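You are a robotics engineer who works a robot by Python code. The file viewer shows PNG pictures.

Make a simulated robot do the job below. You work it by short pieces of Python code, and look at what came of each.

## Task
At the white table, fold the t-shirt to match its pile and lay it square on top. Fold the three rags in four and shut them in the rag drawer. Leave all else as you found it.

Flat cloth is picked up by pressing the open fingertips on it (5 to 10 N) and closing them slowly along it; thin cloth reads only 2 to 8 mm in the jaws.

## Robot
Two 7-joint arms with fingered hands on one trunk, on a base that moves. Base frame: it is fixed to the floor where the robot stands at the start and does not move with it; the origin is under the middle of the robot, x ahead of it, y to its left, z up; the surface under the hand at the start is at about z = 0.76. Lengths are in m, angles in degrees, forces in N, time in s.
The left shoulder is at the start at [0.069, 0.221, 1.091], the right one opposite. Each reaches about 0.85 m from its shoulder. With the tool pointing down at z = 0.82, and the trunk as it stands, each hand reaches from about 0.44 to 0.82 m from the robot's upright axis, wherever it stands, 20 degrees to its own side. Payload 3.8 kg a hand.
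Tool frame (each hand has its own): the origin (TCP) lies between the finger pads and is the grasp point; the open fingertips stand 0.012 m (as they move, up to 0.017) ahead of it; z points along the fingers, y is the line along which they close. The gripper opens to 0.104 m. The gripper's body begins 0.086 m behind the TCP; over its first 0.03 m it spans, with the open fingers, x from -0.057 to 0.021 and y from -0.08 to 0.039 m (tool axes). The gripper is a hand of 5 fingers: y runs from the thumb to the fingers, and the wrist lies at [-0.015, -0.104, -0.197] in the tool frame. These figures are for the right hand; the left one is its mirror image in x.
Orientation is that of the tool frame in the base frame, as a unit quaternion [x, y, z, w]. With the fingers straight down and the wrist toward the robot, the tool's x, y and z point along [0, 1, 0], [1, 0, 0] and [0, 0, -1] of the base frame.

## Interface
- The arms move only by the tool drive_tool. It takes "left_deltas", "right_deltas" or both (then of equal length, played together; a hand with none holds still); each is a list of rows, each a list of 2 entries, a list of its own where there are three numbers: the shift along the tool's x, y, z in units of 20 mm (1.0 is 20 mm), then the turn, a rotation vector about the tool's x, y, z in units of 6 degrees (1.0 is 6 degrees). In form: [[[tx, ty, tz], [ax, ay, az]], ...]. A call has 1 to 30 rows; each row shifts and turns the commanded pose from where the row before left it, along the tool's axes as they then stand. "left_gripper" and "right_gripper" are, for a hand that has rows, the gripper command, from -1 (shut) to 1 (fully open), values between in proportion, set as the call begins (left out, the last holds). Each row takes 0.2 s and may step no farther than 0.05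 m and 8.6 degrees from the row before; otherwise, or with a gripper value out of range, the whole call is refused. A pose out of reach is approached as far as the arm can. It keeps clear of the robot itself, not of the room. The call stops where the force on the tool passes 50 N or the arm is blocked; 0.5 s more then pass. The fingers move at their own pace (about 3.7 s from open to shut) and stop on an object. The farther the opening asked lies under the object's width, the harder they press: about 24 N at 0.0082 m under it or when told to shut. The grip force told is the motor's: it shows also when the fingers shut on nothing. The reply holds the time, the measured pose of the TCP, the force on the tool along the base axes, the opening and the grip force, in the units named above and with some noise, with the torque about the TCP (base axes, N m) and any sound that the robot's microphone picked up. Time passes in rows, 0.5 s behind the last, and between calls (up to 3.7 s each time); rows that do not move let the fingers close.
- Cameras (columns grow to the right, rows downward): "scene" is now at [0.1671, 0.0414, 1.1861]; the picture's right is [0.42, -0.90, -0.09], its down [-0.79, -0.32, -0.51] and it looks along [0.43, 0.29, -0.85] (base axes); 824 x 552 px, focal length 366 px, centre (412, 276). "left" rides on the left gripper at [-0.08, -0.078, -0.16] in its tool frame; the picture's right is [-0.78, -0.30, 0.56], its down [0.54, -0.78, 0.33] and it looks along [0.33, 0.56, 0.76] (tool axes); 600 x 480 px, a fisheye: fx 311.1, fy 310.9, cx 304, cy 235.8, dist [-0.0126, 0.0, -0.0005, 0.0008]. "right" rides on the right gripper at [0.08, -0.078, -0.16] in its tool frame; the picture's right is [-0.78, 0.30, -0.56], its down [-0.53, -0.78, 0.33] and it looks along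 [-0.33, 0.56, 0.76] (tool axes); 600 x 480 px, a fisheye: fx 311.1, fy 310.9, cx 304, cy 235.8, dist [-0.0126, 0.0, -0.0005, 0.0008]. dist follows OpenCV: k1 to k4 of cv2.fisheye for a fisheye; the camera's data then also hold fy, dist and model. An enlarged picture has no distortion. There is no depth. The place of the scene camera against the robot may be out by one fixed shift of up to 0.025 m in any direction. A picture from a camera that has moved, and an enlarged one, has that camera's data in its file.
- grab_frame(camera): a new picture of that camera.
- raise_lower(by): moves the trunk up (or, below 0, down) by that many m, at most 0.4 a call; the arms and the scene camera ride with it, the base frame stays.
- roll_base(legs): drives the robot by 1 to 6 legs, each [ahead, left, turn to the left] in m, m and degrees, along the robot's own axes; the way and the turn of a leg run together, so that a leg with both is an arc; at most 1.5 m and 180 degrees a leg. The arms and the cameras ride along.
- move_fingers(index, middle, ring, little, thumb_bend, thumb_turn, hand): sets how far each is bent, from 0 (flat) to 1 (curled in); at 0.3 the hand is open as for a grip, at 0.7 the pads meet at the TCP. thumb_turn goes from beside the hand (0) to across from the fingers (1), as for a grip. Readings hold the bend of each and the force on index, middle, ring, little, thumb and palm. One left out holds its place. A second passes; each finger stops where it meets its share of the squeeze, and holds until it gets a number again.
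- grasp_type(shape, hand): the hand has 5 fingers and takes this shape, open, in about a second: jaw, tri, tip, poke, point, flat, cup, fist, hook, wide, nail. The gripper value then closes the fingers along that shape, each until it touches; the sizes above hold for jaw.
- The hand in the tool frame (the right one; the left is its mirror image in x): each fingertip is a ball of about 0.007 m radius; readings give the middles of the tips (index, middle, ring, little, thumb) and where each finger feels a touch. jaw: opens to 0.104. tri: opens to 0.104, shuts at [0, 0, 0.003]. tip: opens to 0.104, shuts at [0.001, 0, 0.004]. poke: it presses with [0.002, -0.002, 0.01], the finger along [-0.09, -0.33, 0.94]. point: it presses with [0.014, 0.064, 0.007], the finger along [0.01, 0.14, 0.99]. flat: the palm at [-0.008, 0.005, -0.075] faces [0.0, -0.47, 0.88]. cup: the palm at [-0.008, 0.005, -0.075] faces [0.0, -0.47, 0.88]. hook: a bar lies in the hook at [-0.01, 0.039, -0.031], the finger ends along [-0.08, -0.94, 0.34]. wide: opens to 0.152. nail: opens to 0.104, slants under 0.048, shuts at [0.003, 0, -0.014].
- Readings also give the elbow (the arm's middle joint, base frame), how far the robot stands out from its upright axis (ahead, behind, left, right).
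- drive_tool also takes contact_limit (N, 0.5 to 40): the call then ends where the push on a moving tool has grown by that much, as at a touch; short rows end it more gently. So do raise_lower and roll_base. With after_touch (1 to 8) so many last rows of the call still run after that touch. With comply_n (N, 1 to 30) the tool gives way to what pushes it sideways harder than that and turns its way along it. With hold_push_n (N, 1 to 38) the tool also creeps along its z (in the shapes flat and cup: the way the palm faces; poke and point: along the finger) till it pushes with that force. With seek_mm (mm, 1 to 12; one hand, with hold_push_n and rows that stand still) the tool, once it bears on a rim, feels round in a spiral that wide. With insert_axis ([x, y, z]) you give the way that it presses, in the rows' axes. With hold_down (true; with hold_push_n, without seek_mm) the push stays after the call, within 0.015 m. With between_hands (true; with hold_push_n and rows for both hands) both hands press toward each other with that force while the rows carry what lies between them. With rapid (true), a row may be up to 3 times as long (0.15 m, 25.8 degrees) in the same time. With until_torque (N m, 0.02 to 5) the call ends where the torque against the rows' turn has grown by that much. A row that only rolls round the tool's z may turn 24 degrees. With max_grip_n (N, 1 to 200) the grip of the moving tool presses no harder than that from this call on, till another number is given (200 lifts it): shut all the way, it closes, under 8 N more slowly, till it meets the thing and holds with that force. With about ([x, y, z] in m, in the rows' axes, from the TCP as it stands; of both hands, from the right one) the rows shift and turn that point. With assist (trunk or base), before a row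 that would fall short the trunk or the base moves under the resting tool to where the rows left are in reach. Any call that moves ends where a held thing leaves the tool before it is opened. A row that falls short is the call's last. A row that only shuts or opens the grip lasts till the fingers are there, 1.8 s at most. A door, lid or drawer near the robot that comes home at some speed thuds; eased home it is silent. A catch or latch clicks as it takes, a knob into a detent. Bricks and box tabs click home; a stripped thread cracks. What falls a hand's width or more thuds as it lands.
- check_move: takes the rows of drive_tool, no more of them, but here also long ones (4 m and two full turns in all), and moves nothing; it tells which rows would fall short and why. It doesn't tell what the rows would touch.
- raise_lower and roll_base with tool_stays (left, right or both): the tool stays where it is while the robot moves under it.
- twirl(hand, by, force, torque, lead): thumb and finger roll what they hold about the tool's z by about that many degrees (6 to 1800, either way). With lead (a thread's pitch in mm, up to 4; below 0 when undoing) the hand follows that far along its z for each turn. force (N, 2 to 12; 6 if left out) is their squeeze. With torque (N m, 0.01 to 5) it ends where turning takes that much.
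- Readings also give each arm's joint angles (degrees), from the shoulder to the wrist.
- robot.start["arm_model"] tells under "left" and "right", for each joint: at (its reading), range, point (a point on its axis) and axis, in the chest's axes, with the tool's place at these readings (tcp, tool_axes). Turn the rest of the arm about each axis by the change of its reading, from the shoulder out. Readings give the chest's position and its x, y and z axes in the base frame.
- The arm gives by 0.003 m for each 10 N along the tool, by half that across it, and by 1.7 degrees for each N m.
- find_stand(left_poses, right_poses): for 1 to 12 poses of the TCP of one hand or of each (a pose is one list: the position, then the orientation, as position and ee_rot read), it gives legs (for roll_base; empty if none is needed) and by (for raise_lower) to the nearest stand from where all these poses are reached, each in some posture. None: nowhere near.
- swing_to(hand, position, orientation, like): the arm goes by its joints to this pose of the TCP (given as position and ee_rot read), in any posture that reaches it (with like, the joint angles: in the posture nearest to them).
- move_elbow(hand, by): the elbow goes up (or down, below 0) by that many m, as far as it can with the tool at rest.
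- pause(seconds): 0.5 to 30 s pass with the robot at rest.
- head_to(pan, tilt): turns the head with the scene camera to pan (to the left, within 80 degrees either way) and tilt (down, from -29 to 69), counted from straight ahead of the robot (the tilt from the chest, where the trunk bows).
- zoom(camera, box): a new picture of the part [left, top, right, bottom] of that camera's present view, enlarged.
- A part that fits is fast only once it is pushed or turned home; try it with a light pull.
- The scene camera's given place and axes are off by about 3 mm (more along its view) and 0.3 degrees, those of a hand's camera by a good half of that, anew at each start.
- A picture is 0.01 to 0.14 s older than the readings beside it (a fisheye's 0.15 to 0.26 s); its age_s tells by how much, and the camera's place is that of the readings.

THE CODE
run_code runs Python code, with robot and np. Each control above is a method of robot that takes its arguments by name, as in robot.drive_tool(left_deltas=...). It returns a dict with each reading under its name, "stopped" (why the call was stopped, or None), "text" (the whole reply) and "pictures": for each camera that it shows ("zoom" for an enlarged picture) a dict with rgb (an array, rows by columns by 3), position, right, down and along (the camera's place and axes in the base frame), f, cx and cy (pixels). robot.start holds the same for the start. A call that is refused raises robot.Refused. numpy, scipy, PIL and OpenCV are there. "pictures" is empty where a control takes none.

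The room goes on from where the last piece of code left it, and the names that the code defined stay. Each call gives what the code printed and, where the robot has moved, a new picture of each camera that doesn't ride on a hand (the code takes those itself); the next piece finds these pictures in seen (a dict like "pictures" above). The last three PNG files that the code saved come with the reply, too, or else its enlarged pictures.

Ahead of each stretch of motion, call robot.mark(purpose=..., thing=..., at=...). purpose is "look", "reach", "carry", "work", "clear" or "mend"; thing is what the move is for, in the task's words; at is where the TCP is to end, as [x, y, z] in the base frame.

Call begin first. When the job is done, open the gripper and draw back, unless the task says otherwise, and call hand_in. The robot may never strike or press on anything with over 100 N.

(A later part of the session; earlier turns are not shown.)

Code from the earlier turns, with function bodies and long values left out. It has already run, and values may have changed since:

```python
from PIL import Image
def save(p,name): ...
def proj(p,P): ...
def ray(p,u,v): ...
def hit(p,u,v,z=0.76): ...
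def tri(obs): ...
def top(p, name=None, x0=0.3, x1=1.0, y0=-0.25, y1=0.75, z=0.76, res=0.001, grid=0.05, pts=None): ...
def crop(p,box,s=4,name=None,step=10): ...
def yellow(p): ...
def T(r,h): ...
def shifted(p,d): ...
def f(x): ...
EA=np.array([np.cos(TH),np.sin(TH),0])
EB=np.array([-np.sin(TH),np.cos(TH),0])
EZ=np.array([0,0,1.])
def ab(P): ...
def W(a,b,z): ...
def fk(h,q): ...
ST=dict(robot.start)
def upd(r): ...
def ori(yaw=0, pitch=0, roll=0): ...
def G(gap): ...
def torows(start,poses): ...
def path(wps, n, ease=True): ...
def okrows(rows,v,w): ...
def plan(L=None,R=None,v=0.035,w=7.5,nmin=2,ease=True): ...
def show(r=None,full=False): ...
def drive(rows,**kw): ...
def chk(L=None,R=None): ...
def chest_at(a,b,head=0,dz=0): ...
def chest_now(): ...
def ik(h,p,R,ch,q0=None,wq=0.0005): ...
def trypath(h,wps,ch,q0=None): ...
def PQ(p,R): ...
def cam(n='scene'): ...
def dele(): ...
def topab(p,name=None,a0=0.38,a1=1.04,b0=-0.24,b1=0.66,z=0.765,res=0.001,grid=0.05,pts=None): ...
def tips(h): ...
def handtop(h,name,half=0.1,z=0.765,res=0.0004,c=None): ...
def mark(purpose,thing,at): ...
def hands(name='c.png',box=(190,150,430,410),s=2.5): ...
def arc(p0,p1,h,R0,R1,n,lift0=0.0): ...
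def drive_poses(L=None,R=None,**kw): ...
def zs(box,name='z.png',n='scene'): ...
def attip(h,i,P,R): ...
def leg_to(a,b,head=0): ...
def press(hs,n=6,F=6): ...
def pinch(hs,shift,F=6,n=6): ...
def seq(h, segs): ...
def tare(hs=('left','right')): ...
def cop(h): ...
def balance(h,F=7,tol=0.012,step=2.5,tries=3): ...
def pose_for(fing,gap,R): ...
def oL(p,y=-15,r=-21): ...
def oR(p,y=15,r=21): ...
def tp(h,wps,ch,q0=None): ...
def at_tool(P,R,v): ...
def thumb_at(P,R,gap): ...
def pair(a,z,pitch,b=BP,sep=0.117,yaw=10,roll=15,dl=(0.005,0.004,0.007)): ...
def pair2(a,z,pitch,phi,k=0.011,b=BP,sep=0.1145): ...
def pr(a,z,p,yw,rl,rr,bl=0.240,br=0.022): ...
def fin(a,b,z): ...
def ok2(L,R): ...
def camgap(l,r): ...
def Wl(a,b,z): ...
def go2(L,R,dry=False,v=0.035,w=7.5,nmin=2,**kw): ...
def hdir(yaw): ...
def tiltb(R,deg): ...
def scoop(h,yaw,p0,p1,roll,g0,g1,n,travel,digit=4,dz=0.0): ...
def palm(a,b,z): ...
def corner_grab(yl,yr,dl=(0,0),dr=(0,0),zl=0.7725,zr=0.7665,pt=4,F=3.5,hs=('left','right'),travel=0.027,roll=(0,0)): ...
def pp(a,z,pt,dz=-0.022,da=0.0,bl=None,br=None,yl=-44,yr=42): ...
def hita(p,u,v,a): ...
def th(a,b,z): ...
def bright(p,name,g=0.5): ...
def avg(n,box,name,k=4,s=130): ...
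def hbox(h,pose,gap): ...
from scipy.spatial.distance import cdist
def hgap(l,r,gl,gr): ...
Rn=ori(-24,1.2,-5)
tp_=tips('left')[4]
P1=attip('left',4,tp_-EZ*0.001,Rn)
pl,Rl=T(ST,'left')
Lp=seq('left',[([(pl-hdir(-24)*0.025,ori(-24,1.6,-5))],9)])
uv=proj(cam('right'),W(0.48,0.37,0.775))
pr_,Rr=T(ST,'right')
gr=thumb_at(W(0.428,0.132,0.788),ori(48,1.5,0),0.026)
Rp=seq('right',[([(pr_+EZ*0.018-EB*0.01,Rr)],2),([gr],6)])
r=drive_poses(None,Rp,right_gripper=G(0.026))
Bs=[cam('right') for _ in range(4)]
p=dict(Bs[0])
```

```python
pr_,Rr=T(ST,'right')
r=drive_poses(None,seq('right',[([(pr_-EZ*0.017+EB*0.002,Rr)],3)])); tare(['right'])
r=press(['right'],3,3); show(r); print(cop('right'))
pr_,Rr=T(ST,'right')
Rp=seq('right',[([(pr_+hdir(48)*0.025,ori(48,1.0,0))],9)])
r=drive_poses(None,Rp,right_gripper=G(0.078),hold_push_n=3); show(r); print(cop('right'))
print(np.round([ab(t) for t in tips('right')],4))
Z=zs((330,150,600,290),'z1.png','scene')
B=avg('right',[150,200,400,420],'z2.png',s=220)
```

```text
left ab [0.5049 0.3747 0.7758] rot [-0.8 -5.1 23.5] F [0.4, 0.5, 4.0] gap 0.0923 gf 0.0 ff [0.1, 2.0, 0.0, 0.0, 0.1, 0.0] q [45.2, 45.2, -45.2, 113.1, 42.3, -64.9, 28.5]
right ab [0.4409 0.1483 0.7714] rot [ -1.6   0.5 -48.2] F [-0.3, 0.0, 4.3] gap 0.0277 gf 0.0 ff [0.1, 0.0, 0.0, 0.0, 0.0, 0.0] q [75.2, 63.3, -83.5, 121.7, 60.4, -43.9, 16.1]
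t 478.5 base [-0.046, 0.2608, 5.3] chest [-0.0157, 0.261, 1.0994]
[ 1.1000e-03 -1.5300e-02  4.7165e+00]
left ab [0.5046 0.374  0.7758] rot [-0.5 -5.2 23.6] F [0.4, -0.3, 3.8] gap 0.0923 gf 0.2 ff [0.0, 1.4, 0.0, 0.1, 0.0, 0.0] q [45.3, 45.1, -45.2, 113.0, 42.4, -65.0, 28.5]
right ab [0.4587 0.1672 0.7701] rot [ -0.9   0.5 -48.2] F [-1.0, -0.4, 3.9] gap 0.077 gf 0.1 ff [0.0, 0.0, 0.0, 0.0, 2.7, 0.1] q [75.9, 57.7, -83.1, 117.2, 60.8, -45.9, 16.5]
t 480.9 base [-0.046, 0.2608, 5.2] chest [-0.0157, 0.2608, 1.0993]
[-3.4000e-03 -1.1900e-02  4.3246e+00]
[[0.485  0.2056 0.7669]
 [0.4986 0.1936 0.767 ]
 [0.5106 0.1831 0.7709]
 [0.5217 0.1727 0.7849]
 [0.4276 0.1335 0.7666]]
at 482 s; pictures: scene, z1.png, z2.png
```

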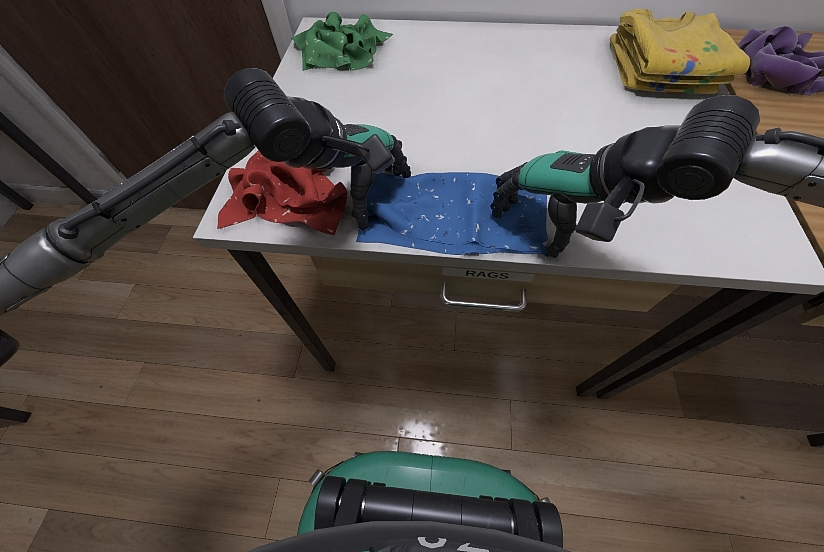

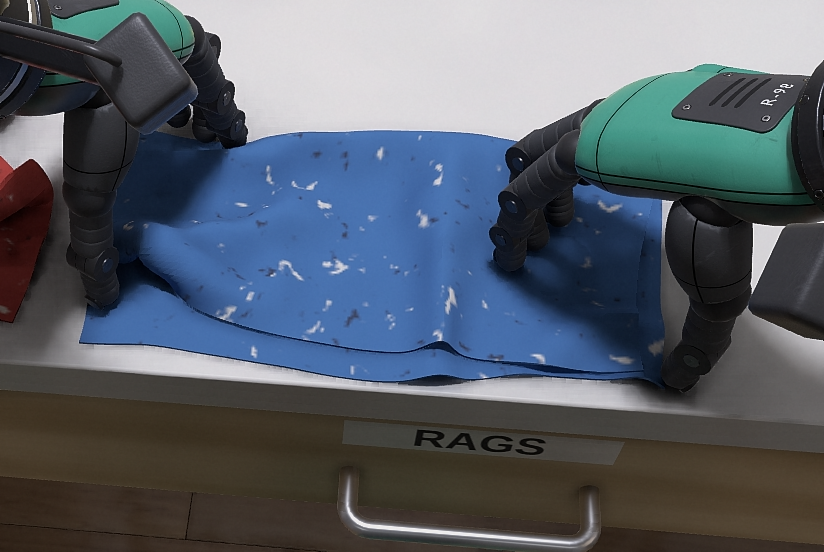

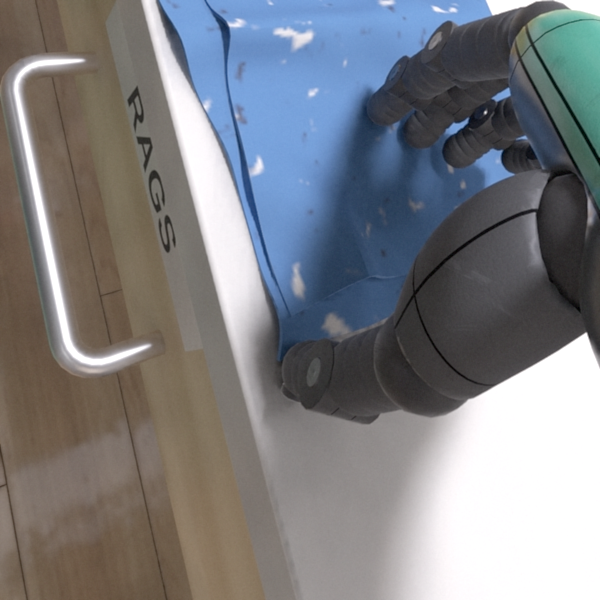

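```python
def fing_at(P,R,gap): return (np.asarray(P)-R.apply([0,gap/2+0.007,0.004]),R)
ch=chest_now()
for pt in (35,45):
  for yw in (20,30):
    l=[fing_at(W(0.445,0.39,0.80),ori(-yw,pt,0),0.06),fing_at(W(0.415,0.39,0.775),ori(-yw,pt,0),0.06),fing_at(W(0.415,0.39,0.775),ori(-yw,pt,0),0.0)]
    rr=[fing_at(W(0.445,0.14,0.79),ori(yw,pt,0),0.06),fing_at(W(0.407,0.14,0.768),ori(yw,pt,0),0.06),fing_at(W(0.407,0.14,0.768),ori(yw,pt,0),0.0)]
    print(pt,yw,tp('left',l,ch),tp('right',rr,ch),ok2([(T(ST,'left')[0]+EZ*0.04,T(ST,'left')[1])]+l,[(T(ST,'right')[0]+EZ*0.04,T(ST,'right')[1])]+rr)[:250].replace('\n',' | '))
```

```text
35 20 ['0/137', '0/137', '0/137'] ['0/136', '0/137', '0/137'] every row is in reach | left fingertips at the last pose, as now bent (base frame): [[0.417, 0.409, 0.803], [0.422, 0.425, 0.802], [0.424, 0.441, 0.806], [0.417, 0.459, 0.82], [0.33, 0.438, 0.74]] | right fingertips at the last pose, as now bent (base fr
35 30 ['0/134', '0/134', '0/135'] ['0/133', '0/134', '0/135'] every row is in reach | left fingertips at the last pose, as now bent (base frame): [[0.414, 0.402, 0.803], [0.421, 0.418, 0.802], [0.426, 0.433, 0.806], [0.423, 0.452, 0.82], [0.333, 0.446, 0.74]] | right fingertips at the last pose, as now bent (base f
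45 20 ['0/132', '0/131', '0/133'] ['0/130', '0/130', '0/132'] every row is in reach | left fingertips at the last pose, as now bent (base frame): [[0.411, 0.41, 0.81], [0.417, 0.426, 0.809], [0.418, 0.443, 0.812], [0.409, 0.462, 0.824], [0.337, 0.436, 0.732]] | right fingertips at the last pose, as now bent (base f
45 30 ['0/129', '0/128', '0/130'] ['0/127', '0/128', '0/130'] every row is in reach | left fingertips at the last pose, as now bent (base frame): [[0.408, 0.405, 0.81], [0.416, 0.42, 0.809], [0.421, 0.436, 0.812], [0.415, 0.456, 0.824], [0.339, 0.443, 0.732]] | right fingertips at the last pose, as now bent (base f
at 485 s; pictures: scene
```

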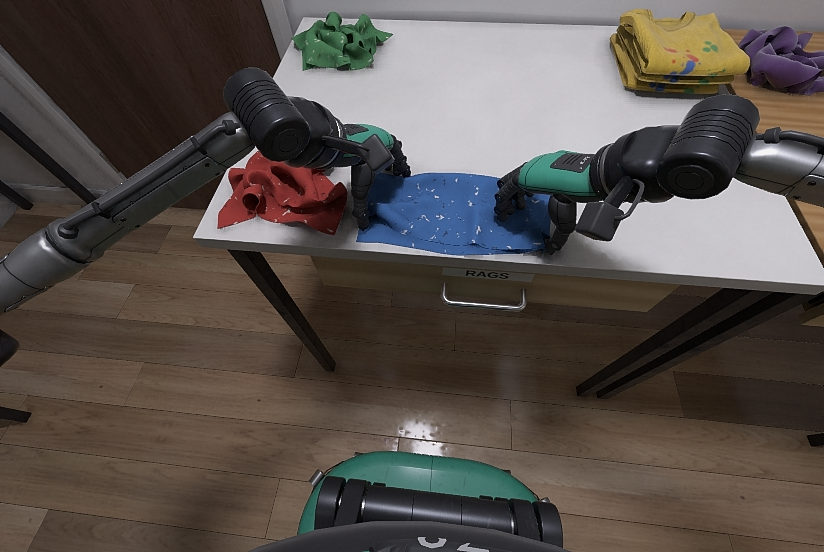

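```python
gp=0.06
pl,Rl=T(ST,'left'); pr_,Rr=T(ST,'right')
fl=fing_at(W(0.445,0.385,0.803),ori(-20,45,0),gp); fr=fing_at(W(0.44,0.142,0.796),ori(20,45,0),gp)
L=[(pl+EZ*0.035-EA*0.015,ori(-23,8,-3)),thumb_at(W(0.388,0.403,0.79),ori(-20,33,0),gp),fl]
R=[(pr_+EZ*0.03-EA*0.012,ori(42,8,0)),thumb_at(W(0.382,0.122,0.783),ori(25,33,0),gp),fr]
mark('reach','blue rag',fr[0])
r=go2(L,R,left_gripper=G(gp),right_gripper=G(gp))
def camavg(h,k=3,g=1.3):
    Bs=[cam(h) for _ in range(k)]; p=dict(Bs[0]); p['rgb']=np.clip(np.mean([np.asarray(b['rgb']).astype(float) for b in Bs],0)*g,0,255); return p
def two(name,cl,cr,half=0.055,zl=0.771,zr=0.765,res=0.00016):
    I=[topab(camavg(h),None,c[0]-half,c[0]+half,c[1]-half,c[1]+half,z,res,0.01,[ab(t) for t in tips(h)]) for h,c,z in (('left',cl,zl),('right',cr,zr))]
    n=min(i.height for i in I); Image.fromarray(np.hstack([np.asarray(i)[:n] for i in I])).save(name)
two('h.png',(0.44,0.39),(0.44,0.14))
hands('c.png',(100,80,520,460),1.8)
Z=zs((330,150,600,290),'z1.png','scene')
print(np.round([ab(t) for t in tips('left')],4)); print(np.round([ab(t) for t in tips('right')],4))
```

```text
n 9 camgap 0.195 tcpgap 0.211 ok
left ab [0.4177 0.3953 0.7774] rot [-44.8  -8.1  19.1] F [0.8, 0.2, 0.2] gap 0.06 gf 0.0 ff [0.0, 0.0, 0.1, 0.1, 0.1, 0.0] q [-16.9, 46.8, -19.4, 132.6, -54.7, -21.2, 83.6]
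right ab [0.4119 0.1325 0.7715] rot [-44.4   8.  -19.1] F [0.1, 2.1, -0.7] gap 0.0595 gf 0.1 ff [0.1, 0.0, 0.0, 0.1, 0.0, 0.0] q [30.3, 71.0, -73.8, 132.7, -61.4, -49.0, 110.9]
t 487.5 base [-0.046, 0.2608, 5.2] chest [-0.0149, 0.261, 1.099]
[[0.4425 0.3798 0.8009]
 [0.4487 0.3963 0.8009]
 [0.452  0.4115 0.8039]
 [0.4499 0.4281 0.8136]
 [0.3944 0.4036 0.7482]]
[[0.4366 0.1483 0.7948]
 [0.4425 0.1324 0.7943]
 [0.4461 0.1163 0.7975]
 [0.4457 0.0984 0.808 ]
 [0.3885 0.1236 0.7421]]
at 488 s; pictures: scene, h.png, c.png, z1.png
```

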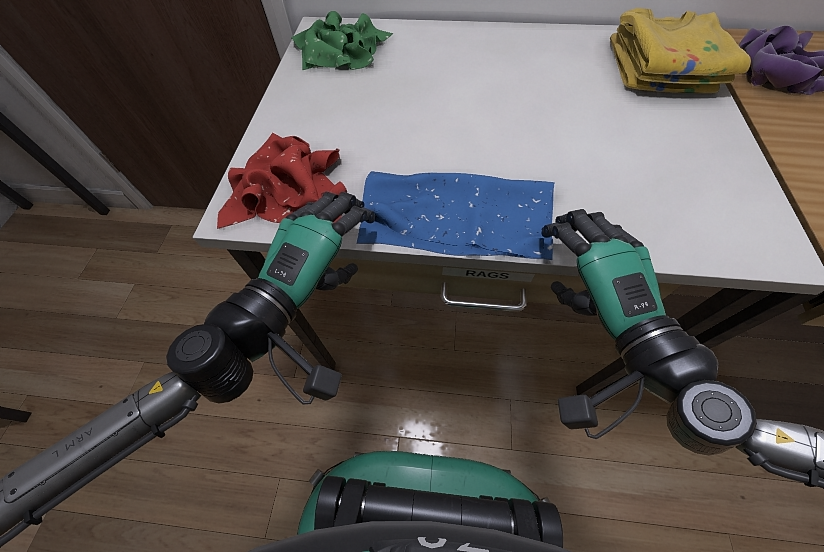

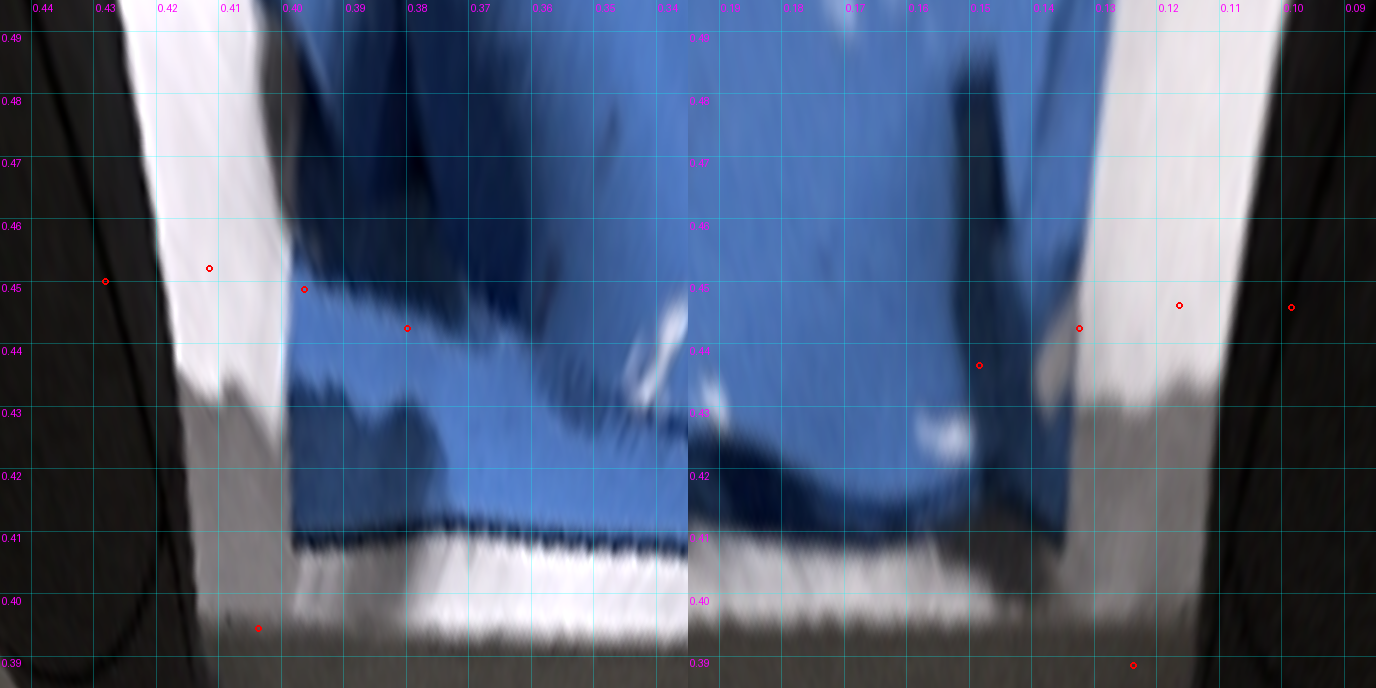

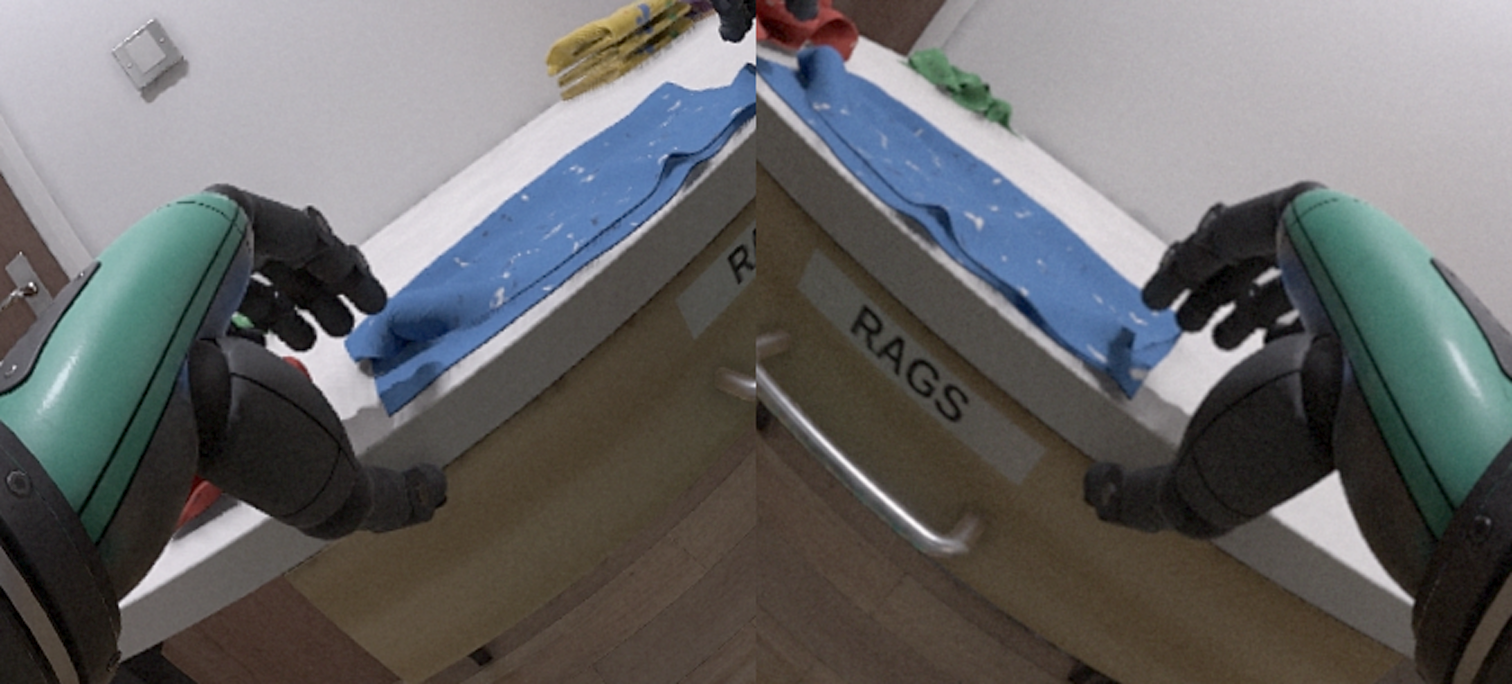

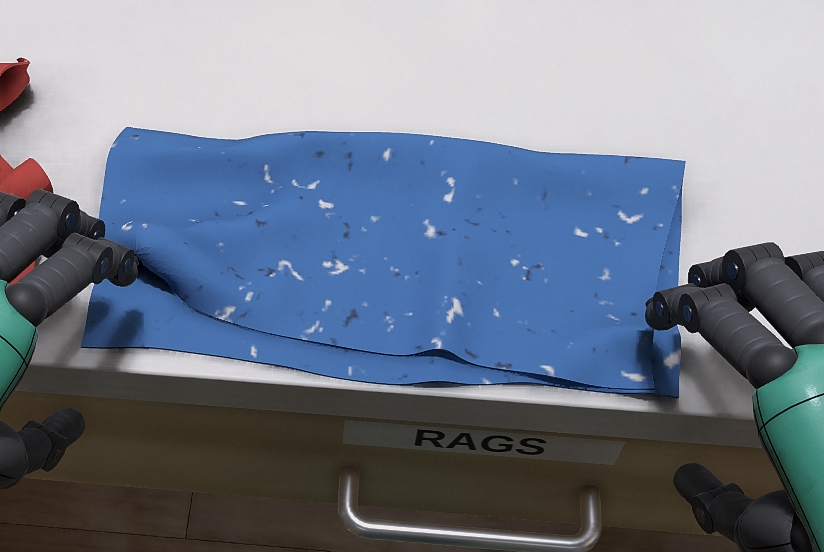

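```python
for u,v in ((82,347),(679,397),(653,390),(200,372),(600,405)): print(np.round(ab(hit(Z,u,v,0.763)),4))
A=avg('left',[270,240,390,360],'z1.png',s=200); B=avg('right',[250,240,370,360],'z2.png',s=200)
for h,i in (('left',0),('left',4),('right',0),('right',4)): print(h,i,np.round(proj(Z,tips(h)[i])))
```

```text
[0.4229 0.3977 0.763 ]
[0.4204 0.1339 0.763 ]
[0.423  0.1447 0.763 ]
[0.4143 0.3428 0.763 ]
[0.4131 0.1679 0.763 ]
left 0 [118. 262.]
left 4 [ 63. 417.]
right 0 [664. 321.]
right 4 [694. 486.]
at 488 s; pictures: z1.png, z2.png
```

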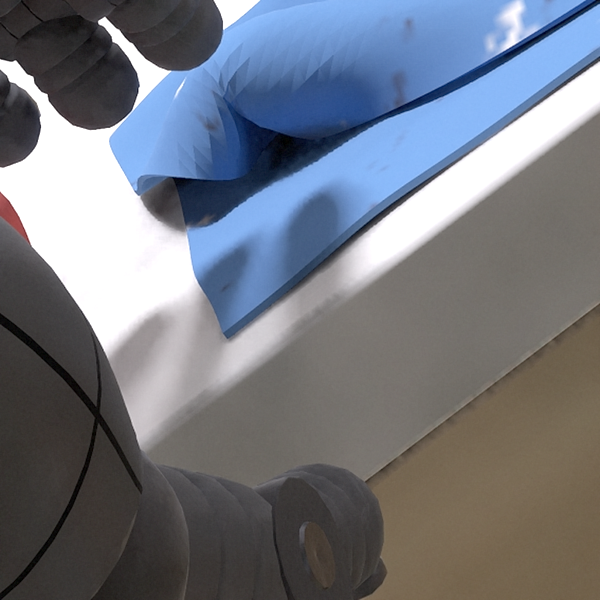

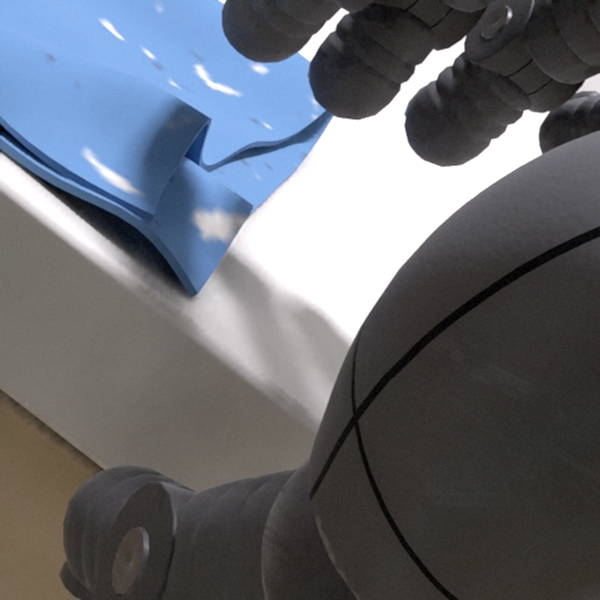

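```python
fl=fing_at(W(0.4445,0.383,0.777),ori(-20,45,0),gp); fr=fing_at(W(0.446,0.113,0.770),ori(20,45,0),gp)
Lp=seq('left',[([fl],4)]); Rp=seq('right',[([(fr[0]+EZ*0.016,fr[1]),fr],4)])
r=drive_poses(Lp,Rp); tare()
pl,Rl=T(ST,'left'); pr_,Rr=T(ST,'right')
r=drive_poses(seq('left',[([(pl-EZ*0.010,Rl)],5)]),None,contact_limit=1.5); show(r)
r=drive_poses(None,seq('right',[([(pr_-EZ*0.010,Rr)],5)]),contact_limit=1.5); show(r)
print(np.round([ab(t) for t in tips('left')],4)); print(np.round([ab(t) for t in tips('right')],4))
hands('c.png',(180,200,400,400),3.2)
```

```text
STOPPED stopped in row 5 (left hand): the force on the tool changed by as much as was asked; the commanded pose now lies on the row's line, as far along as the tool got
STOPPED stopped in row 5 (left hand): the force on the tool changed by as much as was asked; the commanded pose now lies on the row's line, as far along as the tool got
left ab [0.4173 0.3926 0.747 ] rot [-44.6  -7.7  19.3] F [0.7, 0.1, 0.7] gap 0.0606 gf 0.1 ff [0.0, 0.1, 0.0, 0.0, 0.0, 0.1] q [-17.5, 41.1, -19.8, 127.6, -63.2, -16.9, 87.1]
right ab [0.4189 0.1034 0.7456] rot [-44.4   7.8 -18.9] F [0.1, 1.8, -0.8] gap 0.0595 gf 0.0 ff [0.0, 0.1, 0.0, 0.1, 0.0, 0.0] q [29.0, 72.8, -73.7, 127.2, -68.4, -46.7, 120.5]
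t 490.4 base [-0.0459, 0.2608, 5.2] chest [-0.0147, 0.2611, 1.0985]
STOPPED stopped in row 4 (right hand): the force on the tool changed by as much as was asked; the commanded pose now lies on the row's line, as far along as the tool got
STOPPED stopped in row 4 (right hand): the force on the tool changed by as much as was asked; the commanded pose now lies on the row's line, as far along as the tool got
left ab [0.4174 0.3926 0.7471] rot [-44.6  -7.7  19.3] F [0.5, 0.2, 0.6] gap 0.0604 gf 0.1 ff [0.0, 0.1, 0.0, 0.0, 0.0, 0.0] q [-17.5, 41.1, -19.8, 127.6, -63.1, -17.0, 87.1]
right ab [0.4192 0.103  0.7418] rot [-44.4   7.8 -18.9] F [-0.1, 1.9, 0.0] gap 0.0599 gf 0.0 ff [0.4, 0.3, 0.1, 0.0, 0.1, 0.0] q [28.7, 72.3, -73.8, 126.4, -69.2, -46.7, 121.0]
t 491.7 base [-0.0459, 0.2608, 5.2] chest [-0.0148, 0.2611, 1.0985]
[[0.4422 0.3768 0.7704]
 [0.4484 0.3934 0.7706]
 [0.4518 0.4086 0.7737]
 [0.4497 0.425  0.7835]
 [0.394  0.4012 0.718 ]]
[[0.4439 0.1187 0.7651]
 [0.4498 0.1028 0.7646]
 [0.4533 0.0867 0.7678]
 [0.4529 0.0688 0.7784]
 [0.3957 0.0941 0.7124]]
at 492 s; pictures: scene, c.png
```

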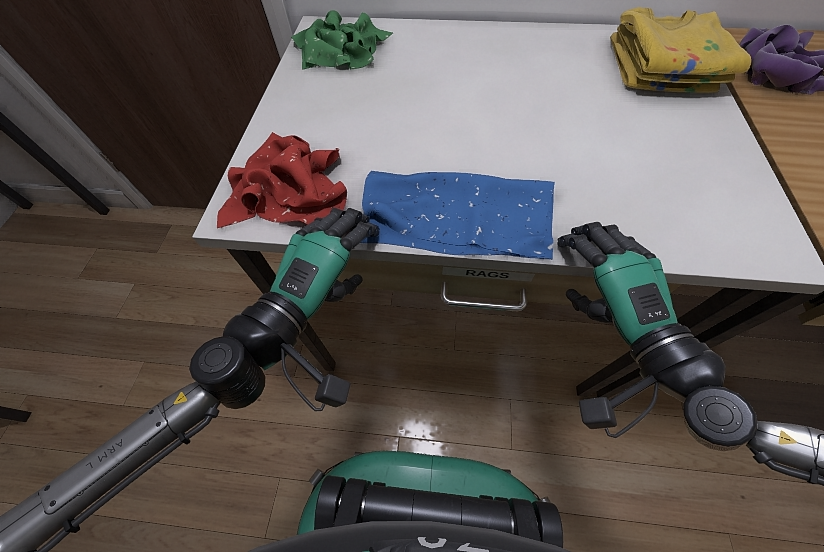

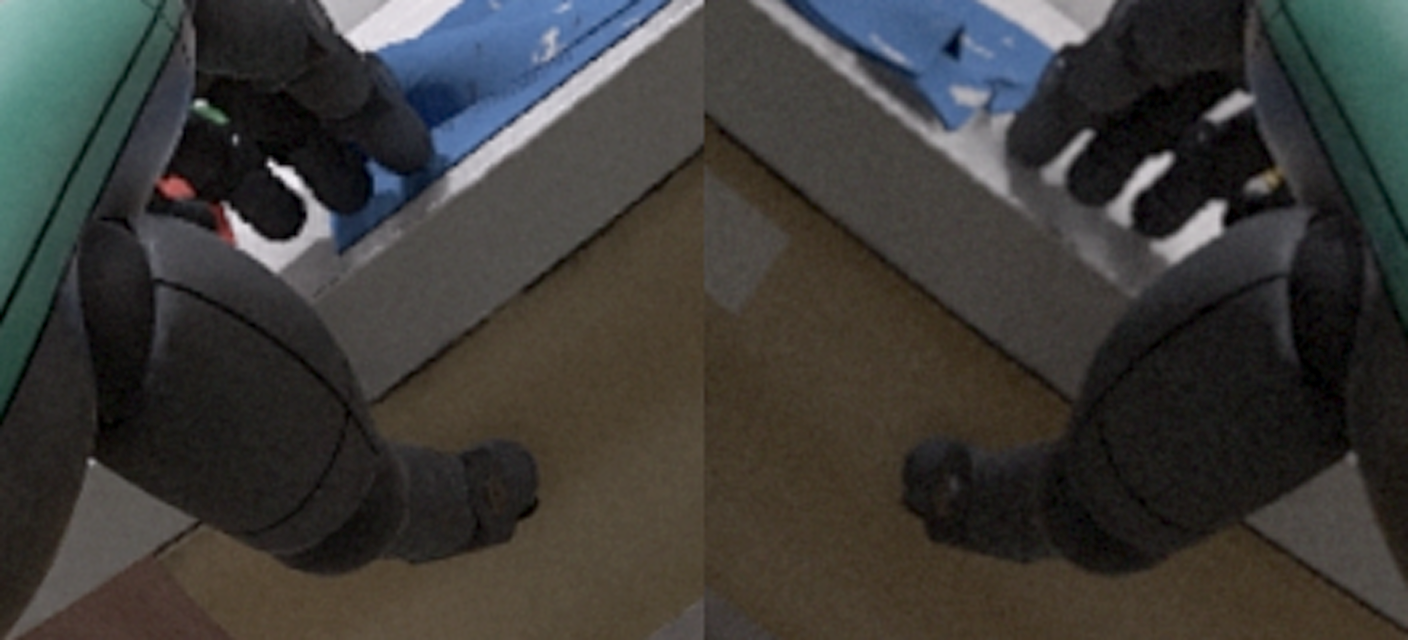

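```python
pl,Rl=T(ST,'left'); pr_,Rr=T(ST,'right')
Lp=seq('left',[([(pl-EZ*0.0012,Rl)],2),([(pl-EZ*0.0012,Rl)],8)])
Rp=seq('right',[([(pr_+EZ*0.0038+EB*0.01+EA*0.002,Rr)],2),([(pr_+EZ*0.0045+EB*0.06+EA*0.004,Rr)],5),([(pr_+EZ*0.014+EB*0.045+EA*0.002,Rr)],3)])
r=drive_poses(Lp,Rp); show(r)
Z=zs((330,150,620,300),'z1.png','scene')
B=avg('right',[220,190,360,320],'z2.png',s=200)
```

```text
left ab [0.4174 0.3927 0.7468] rot [-44.7  -7.6  19.3] F [0.8, 0.4, 2.1] gap 0.0606 gf 0.1 ff [0.0, 0.0, 0.0, 0.0, 0.0, 0.1] q [-17.6, 40.7, -19.6, 127.4, -63.6, -16.6, 87.3]
right ab [0.4208 0.1495 0.7564] rot [-44.3   7.9 -19.1] F [0.1, 2.0, -1.0] gap 0.0595 gf 0.0 ff [0.1, 0.0, 0.0, 0.0, 0.1, 0.0] q [29.3, 65.4, -72.7, 128.9, -61.0, -48.4, 108.3]
t 494.2 base [-0.0459, 0.2608, 5.2] chest [-0.0148, 0.261, 1.0985]
at 494 s; pictures: scene, z1.png, z2.png
```

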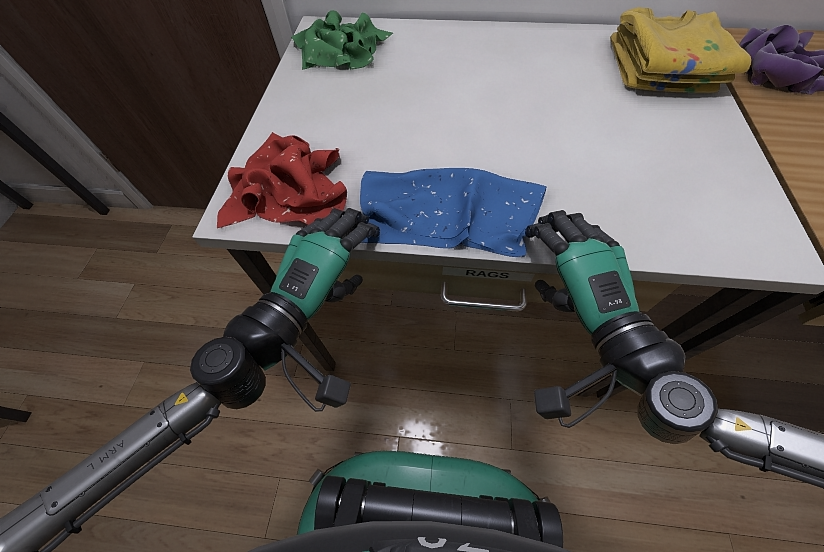

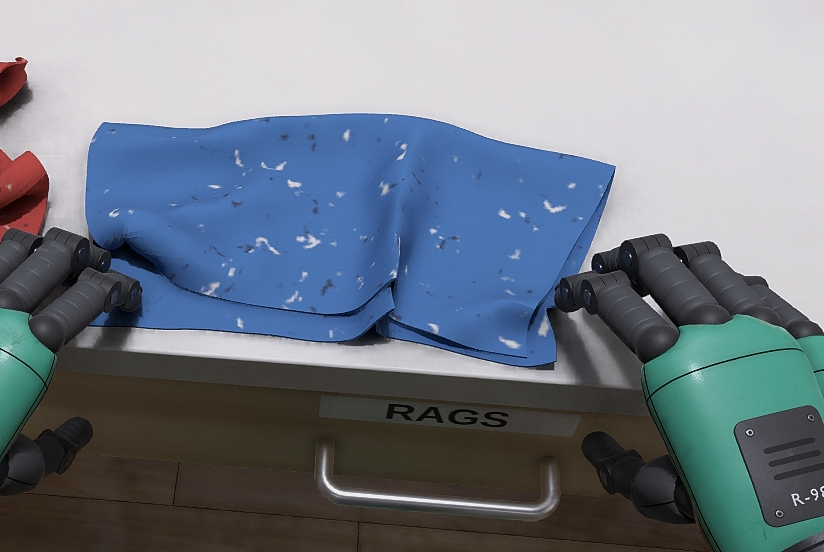

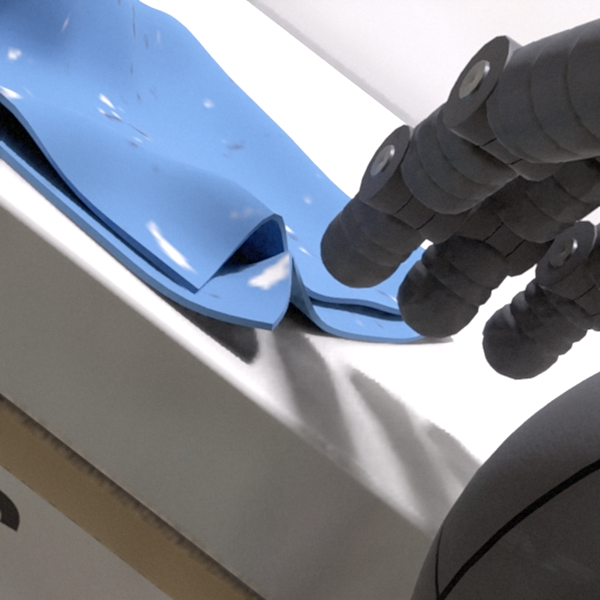

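```python
br=ab(hit(Z,556,363,0.764)); tr=ab(hit(Z,526,358,0.767)); print(br,tr)
pl,Rl=T(ST,'left'); pr_,Rr=T(ST,'right')
i0=tips('right')[0]
q=pr_+(W(br[0]+0.021,br[1]+0.010,0.7668)-i0)
Rp=seq('right',[([(q+EZ*0.006,Rr)],1),([(q,Rr)],2),([(q-EA*(br[0]+0.021-0.411)-EB*0.025-EZ*0.0005,Rr)],5)])
Lp=seq('left',[([(pl-EZ*0.0005,Rl)],3),([(pl-EA*0.029-EZ*0.0005,Rl)],5)])
r=drive_poses(Lp,Rp); show(r)
print(np.round([ab(t) for t in tips('left')],4)); print(np.round([ab(t) for t in tips('right')],4))
Z=zs((330,170,620,320),'z1.png','scene')
hands('c.png',(180,200,400,400),3.2)
```

```text
[0.4223082  0.16901684 0.764     ] [0.42178849 0.18352493 0.767     ]
left ab [0.3879 0.3932 0.7466] rot [-44.7  -7.8  19.4] F [1.0, -0.4, 1.3] gap 0.0599 gf 0.0 ff [0.1, 0.1, 0.0, 0.0, 0.1, 0.1] q [-26.4, 36.8, -15.2, 130.6, -72.1, -13.1, 90.7]
right ab [0.3861 0.1371 0.7424] rot [-44.3   7.9 -19.1] F [0.2, 2.2, -1.0] gap 0.0595 gf 0.0 ff [0.2, 0.1, 0.0, 0.1, 0.0, 0.0] q [24.1, 68.7, -74.3, 130.2, -69.2, -51.3, 113.5]
t 496.3 base [-0.046, 0.2608, 5.2] chest [-0.0148, 0.2611, 1.0985]
[[0.4118 0.3771 0.7685]
 [0.4188 0.3923 0.77  ]
 [0.4223 0.4091 0.7732]
 [0.4203 0.4256 0.783 ]
 [0.3646 0.4018 0.7175]]
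[[0.4108 0.1529 0.7657]
 [0.4167 0.137  0.7651]
 [0.4204 0.1209 0.7684]
 [0.42   0.103  0.7789]
 [0.3626 0.1282 0.7131]]
at 496 s; pictures: scene, z1.png, c.png
```

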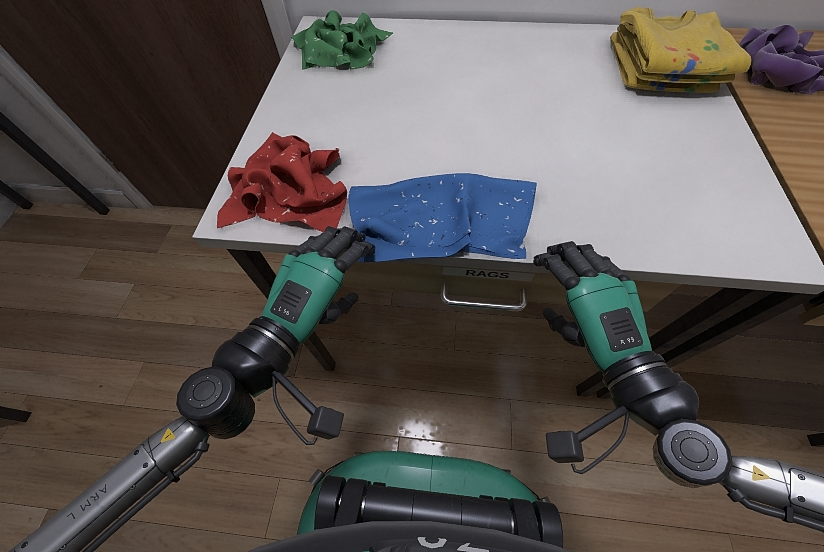

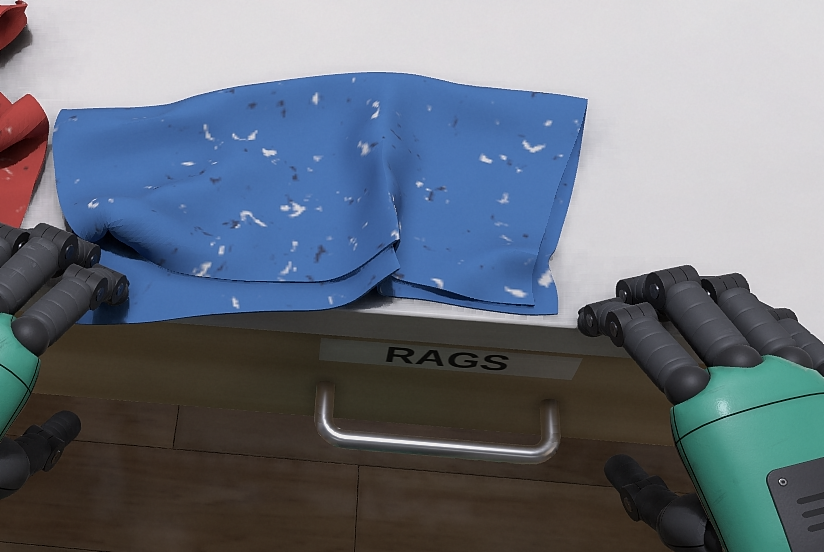

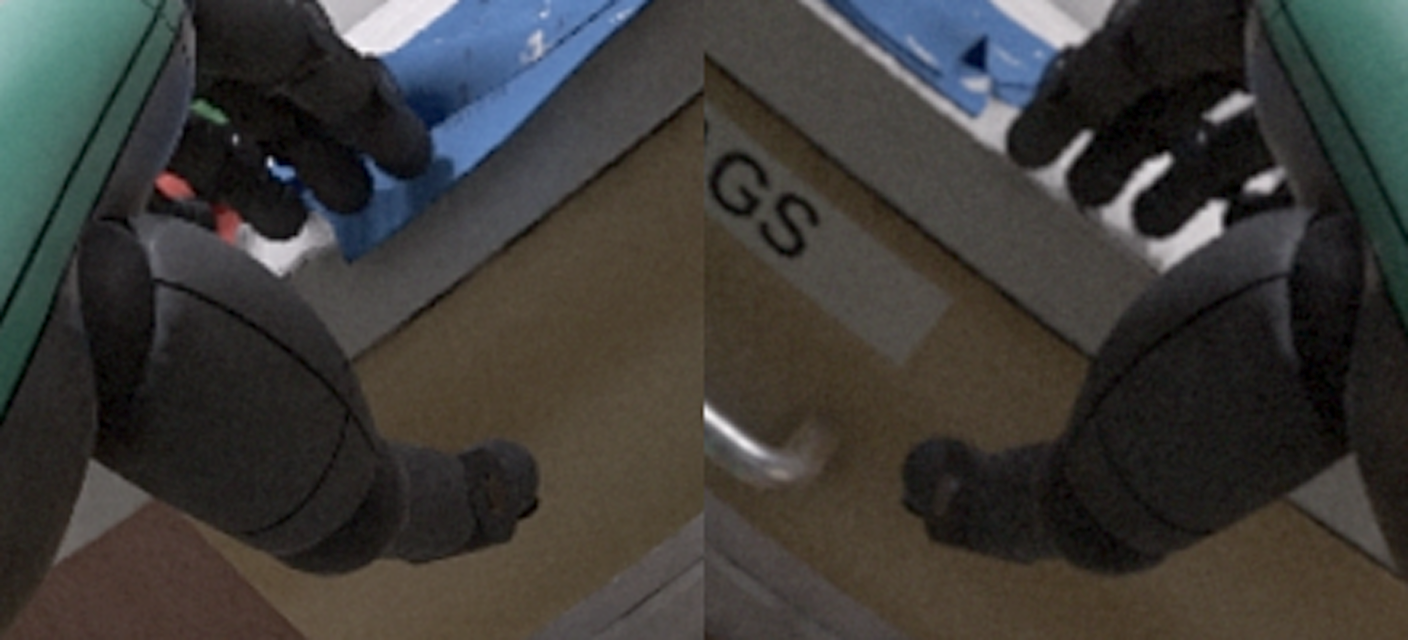

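```python
pl,Rl=T(ST,'left'); pr_,Rr=T(ST,'right')
br=ab(hit(Z,557,314,0.764)); print(br)
P=(tips('left')[0]+tips('left')[1])/2
Lp=[fing_at(P+(EZ*0.003-EA*0.002)*min(1,i/5),Rl,max(0.002,0.06-0.0056*i)) for i in range(1,13)]
i0=tips('right')[0]
q=pr_+(W(0.444,br[1]+0.030,0.7655)-i0)
Rp=seq('right',[([(pr_+EZ*0.012+EA*0.005,Rr)],1),([(q+EZ*0.016,Rr)],2),([(q,Rr)],3),([(q-EA*0.030-EB*0.02,Rr)],6)])
r=drive_poses(Lp,Rp,left_gripper=-1); show(r)
print(np.round([ab(t) for t in tips('left')],4)); print(np.round([ab(t) for t in tips('right')],4))
Z=zs((330,170,620,320),'z1.png','scene')
hands('c.png',(180,200,400,400),3.2)
```

```text
[0.41786386 0.16889856 0.764     ]
left ab [0.4055 0.3872 0.77  ] rot [-44.7  -7.8  19.4] F [1.1, -1.1, 3.1] gap 0.0 gf 10.1 ff [0.0, 0.0, 0.0, 0.0, 0.1, 0.0] q [-19.2, 44.2, -19.9, 132.9, -58.3, -20.7, 83.0]
right ab [0.3896 0.1635 0.7434] rot [-44.7   7.9 -19.1] F [0.8, 3.1, 2.4] gap 0.0599 gf 0.1 ff [0.0, 0.1, 0.0, 0.0, 0.0, 0.0] q [25.5, 63.4, -75.2, 129.4, -66.4, -52.2, 108.0]
t 499.1 base [-0.0459, 0.2608, 5.2] chest [-0.0152, 0.2609, 1.0988]
[[0.4096 0.3795 0.7696]
 [0.4165 0.3952 0.7701]
 [0.4151 0.4124 0.7692]
 [0.4137 0.4305 0.7805]
 [0.4032 0.3893 0.7634]]
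[[0.4151 0.1788 0.7677]
 [0.4212 0.1633 0.768 ]
 [0.4237 0.1473 0.7696]
 [0.4232 0.1294 0.7801]
 [0.3663 0.1546 0.7139]]
at 499 s; pictures: scene, z1.png, c.png
```

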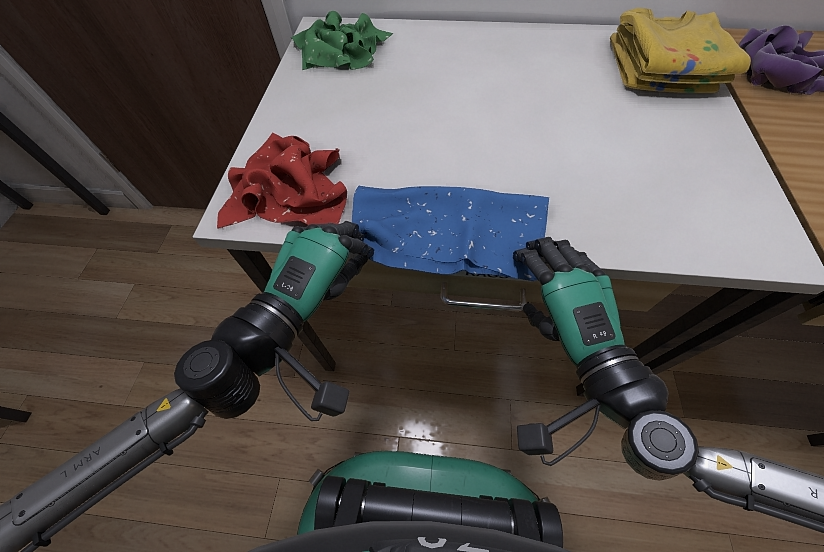

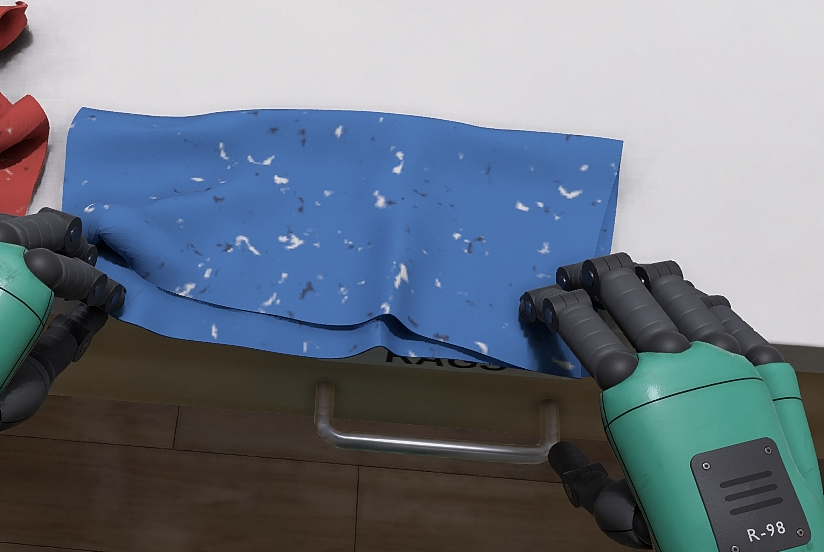

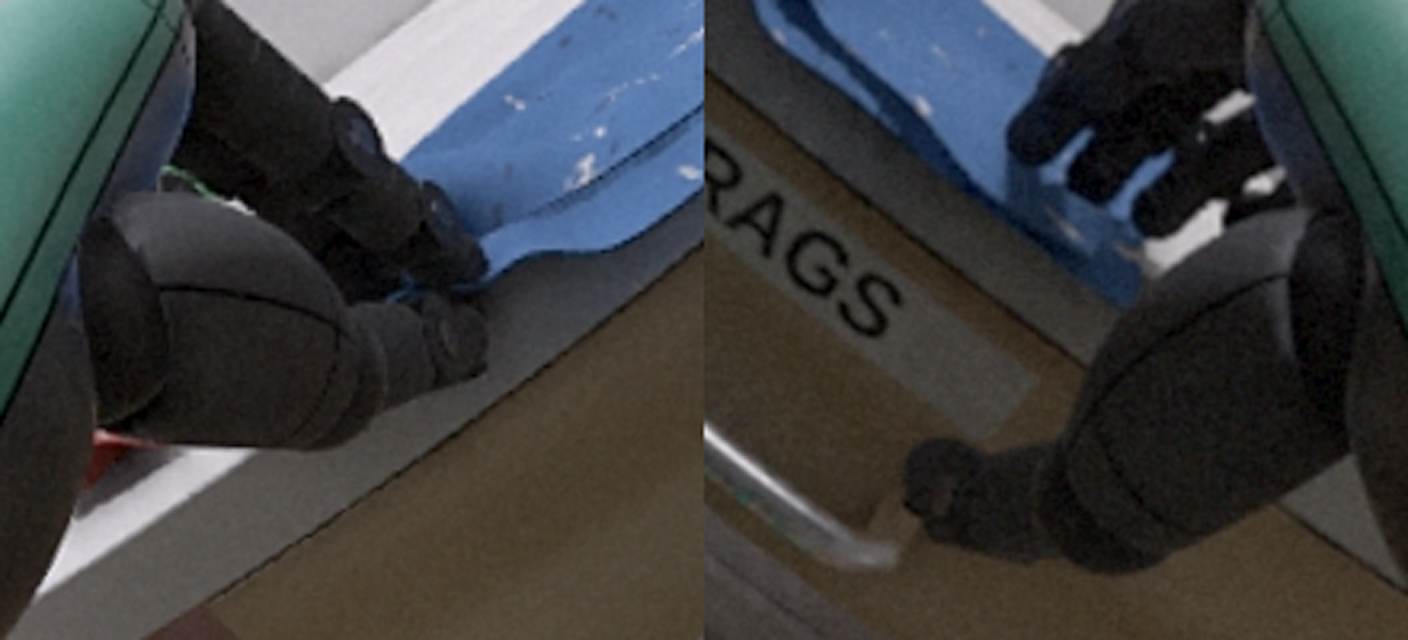

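```python
pr_,Rr=T(ST,'right')
Rp=seq('right',[([(pr_+EZ*0.012,Rr)],1),([(W(0.391,0.143,0.763),Rr)],5)])
r=drive_poses(None,Rp,right_gripper=G(0.034)); show(r)
print(np.round([ab(t) for t in tips('right')],4))
Z=avg('scene',[490,225,580,300],'z1.png',s=200)
B=avg('right',[220,240,330,350],'z2.png',s=170)
```

```text
left ab [0.4056 0.387  0.7703] rot [-44.7  -7.6  19.3] F [0.9, -1.1, 3.3] gap 0.0 gf 10.4 ff [0.0, 0.0, 0.0, 0.1, 0.0, 0.1] q [-19.2, 44.2, -19.9, 132.9, -58.3, -20.7, 83.0]
right ab [0.3908 0.1426 0.7619] rot [-44.3   7.9 -19.1] F [0.1, 2.1, -1.0] gap 0.0344 gf 0.0 ff [0.0, 0.0, 0.1, 0.0, 0.0, 0.0] q [25.5, 69.3, -73.4, 133.4, -64.8, -51.2, 109.7]
t 500.6 base [-0.0459, 0.2608, 5.2] chest [-0.015, 0.2608, 1.0987]
[[0.4062 0.1548 0.7759]
 [0.4137 0.1389 0.776 ]
 [0.4166 0.124  0.7786]
 [0.4159 0.1062 0.7892]
 [0.3767 0.1375 0.7421]]
at 501 s; pictures: scene, z1.png, z2.png
```

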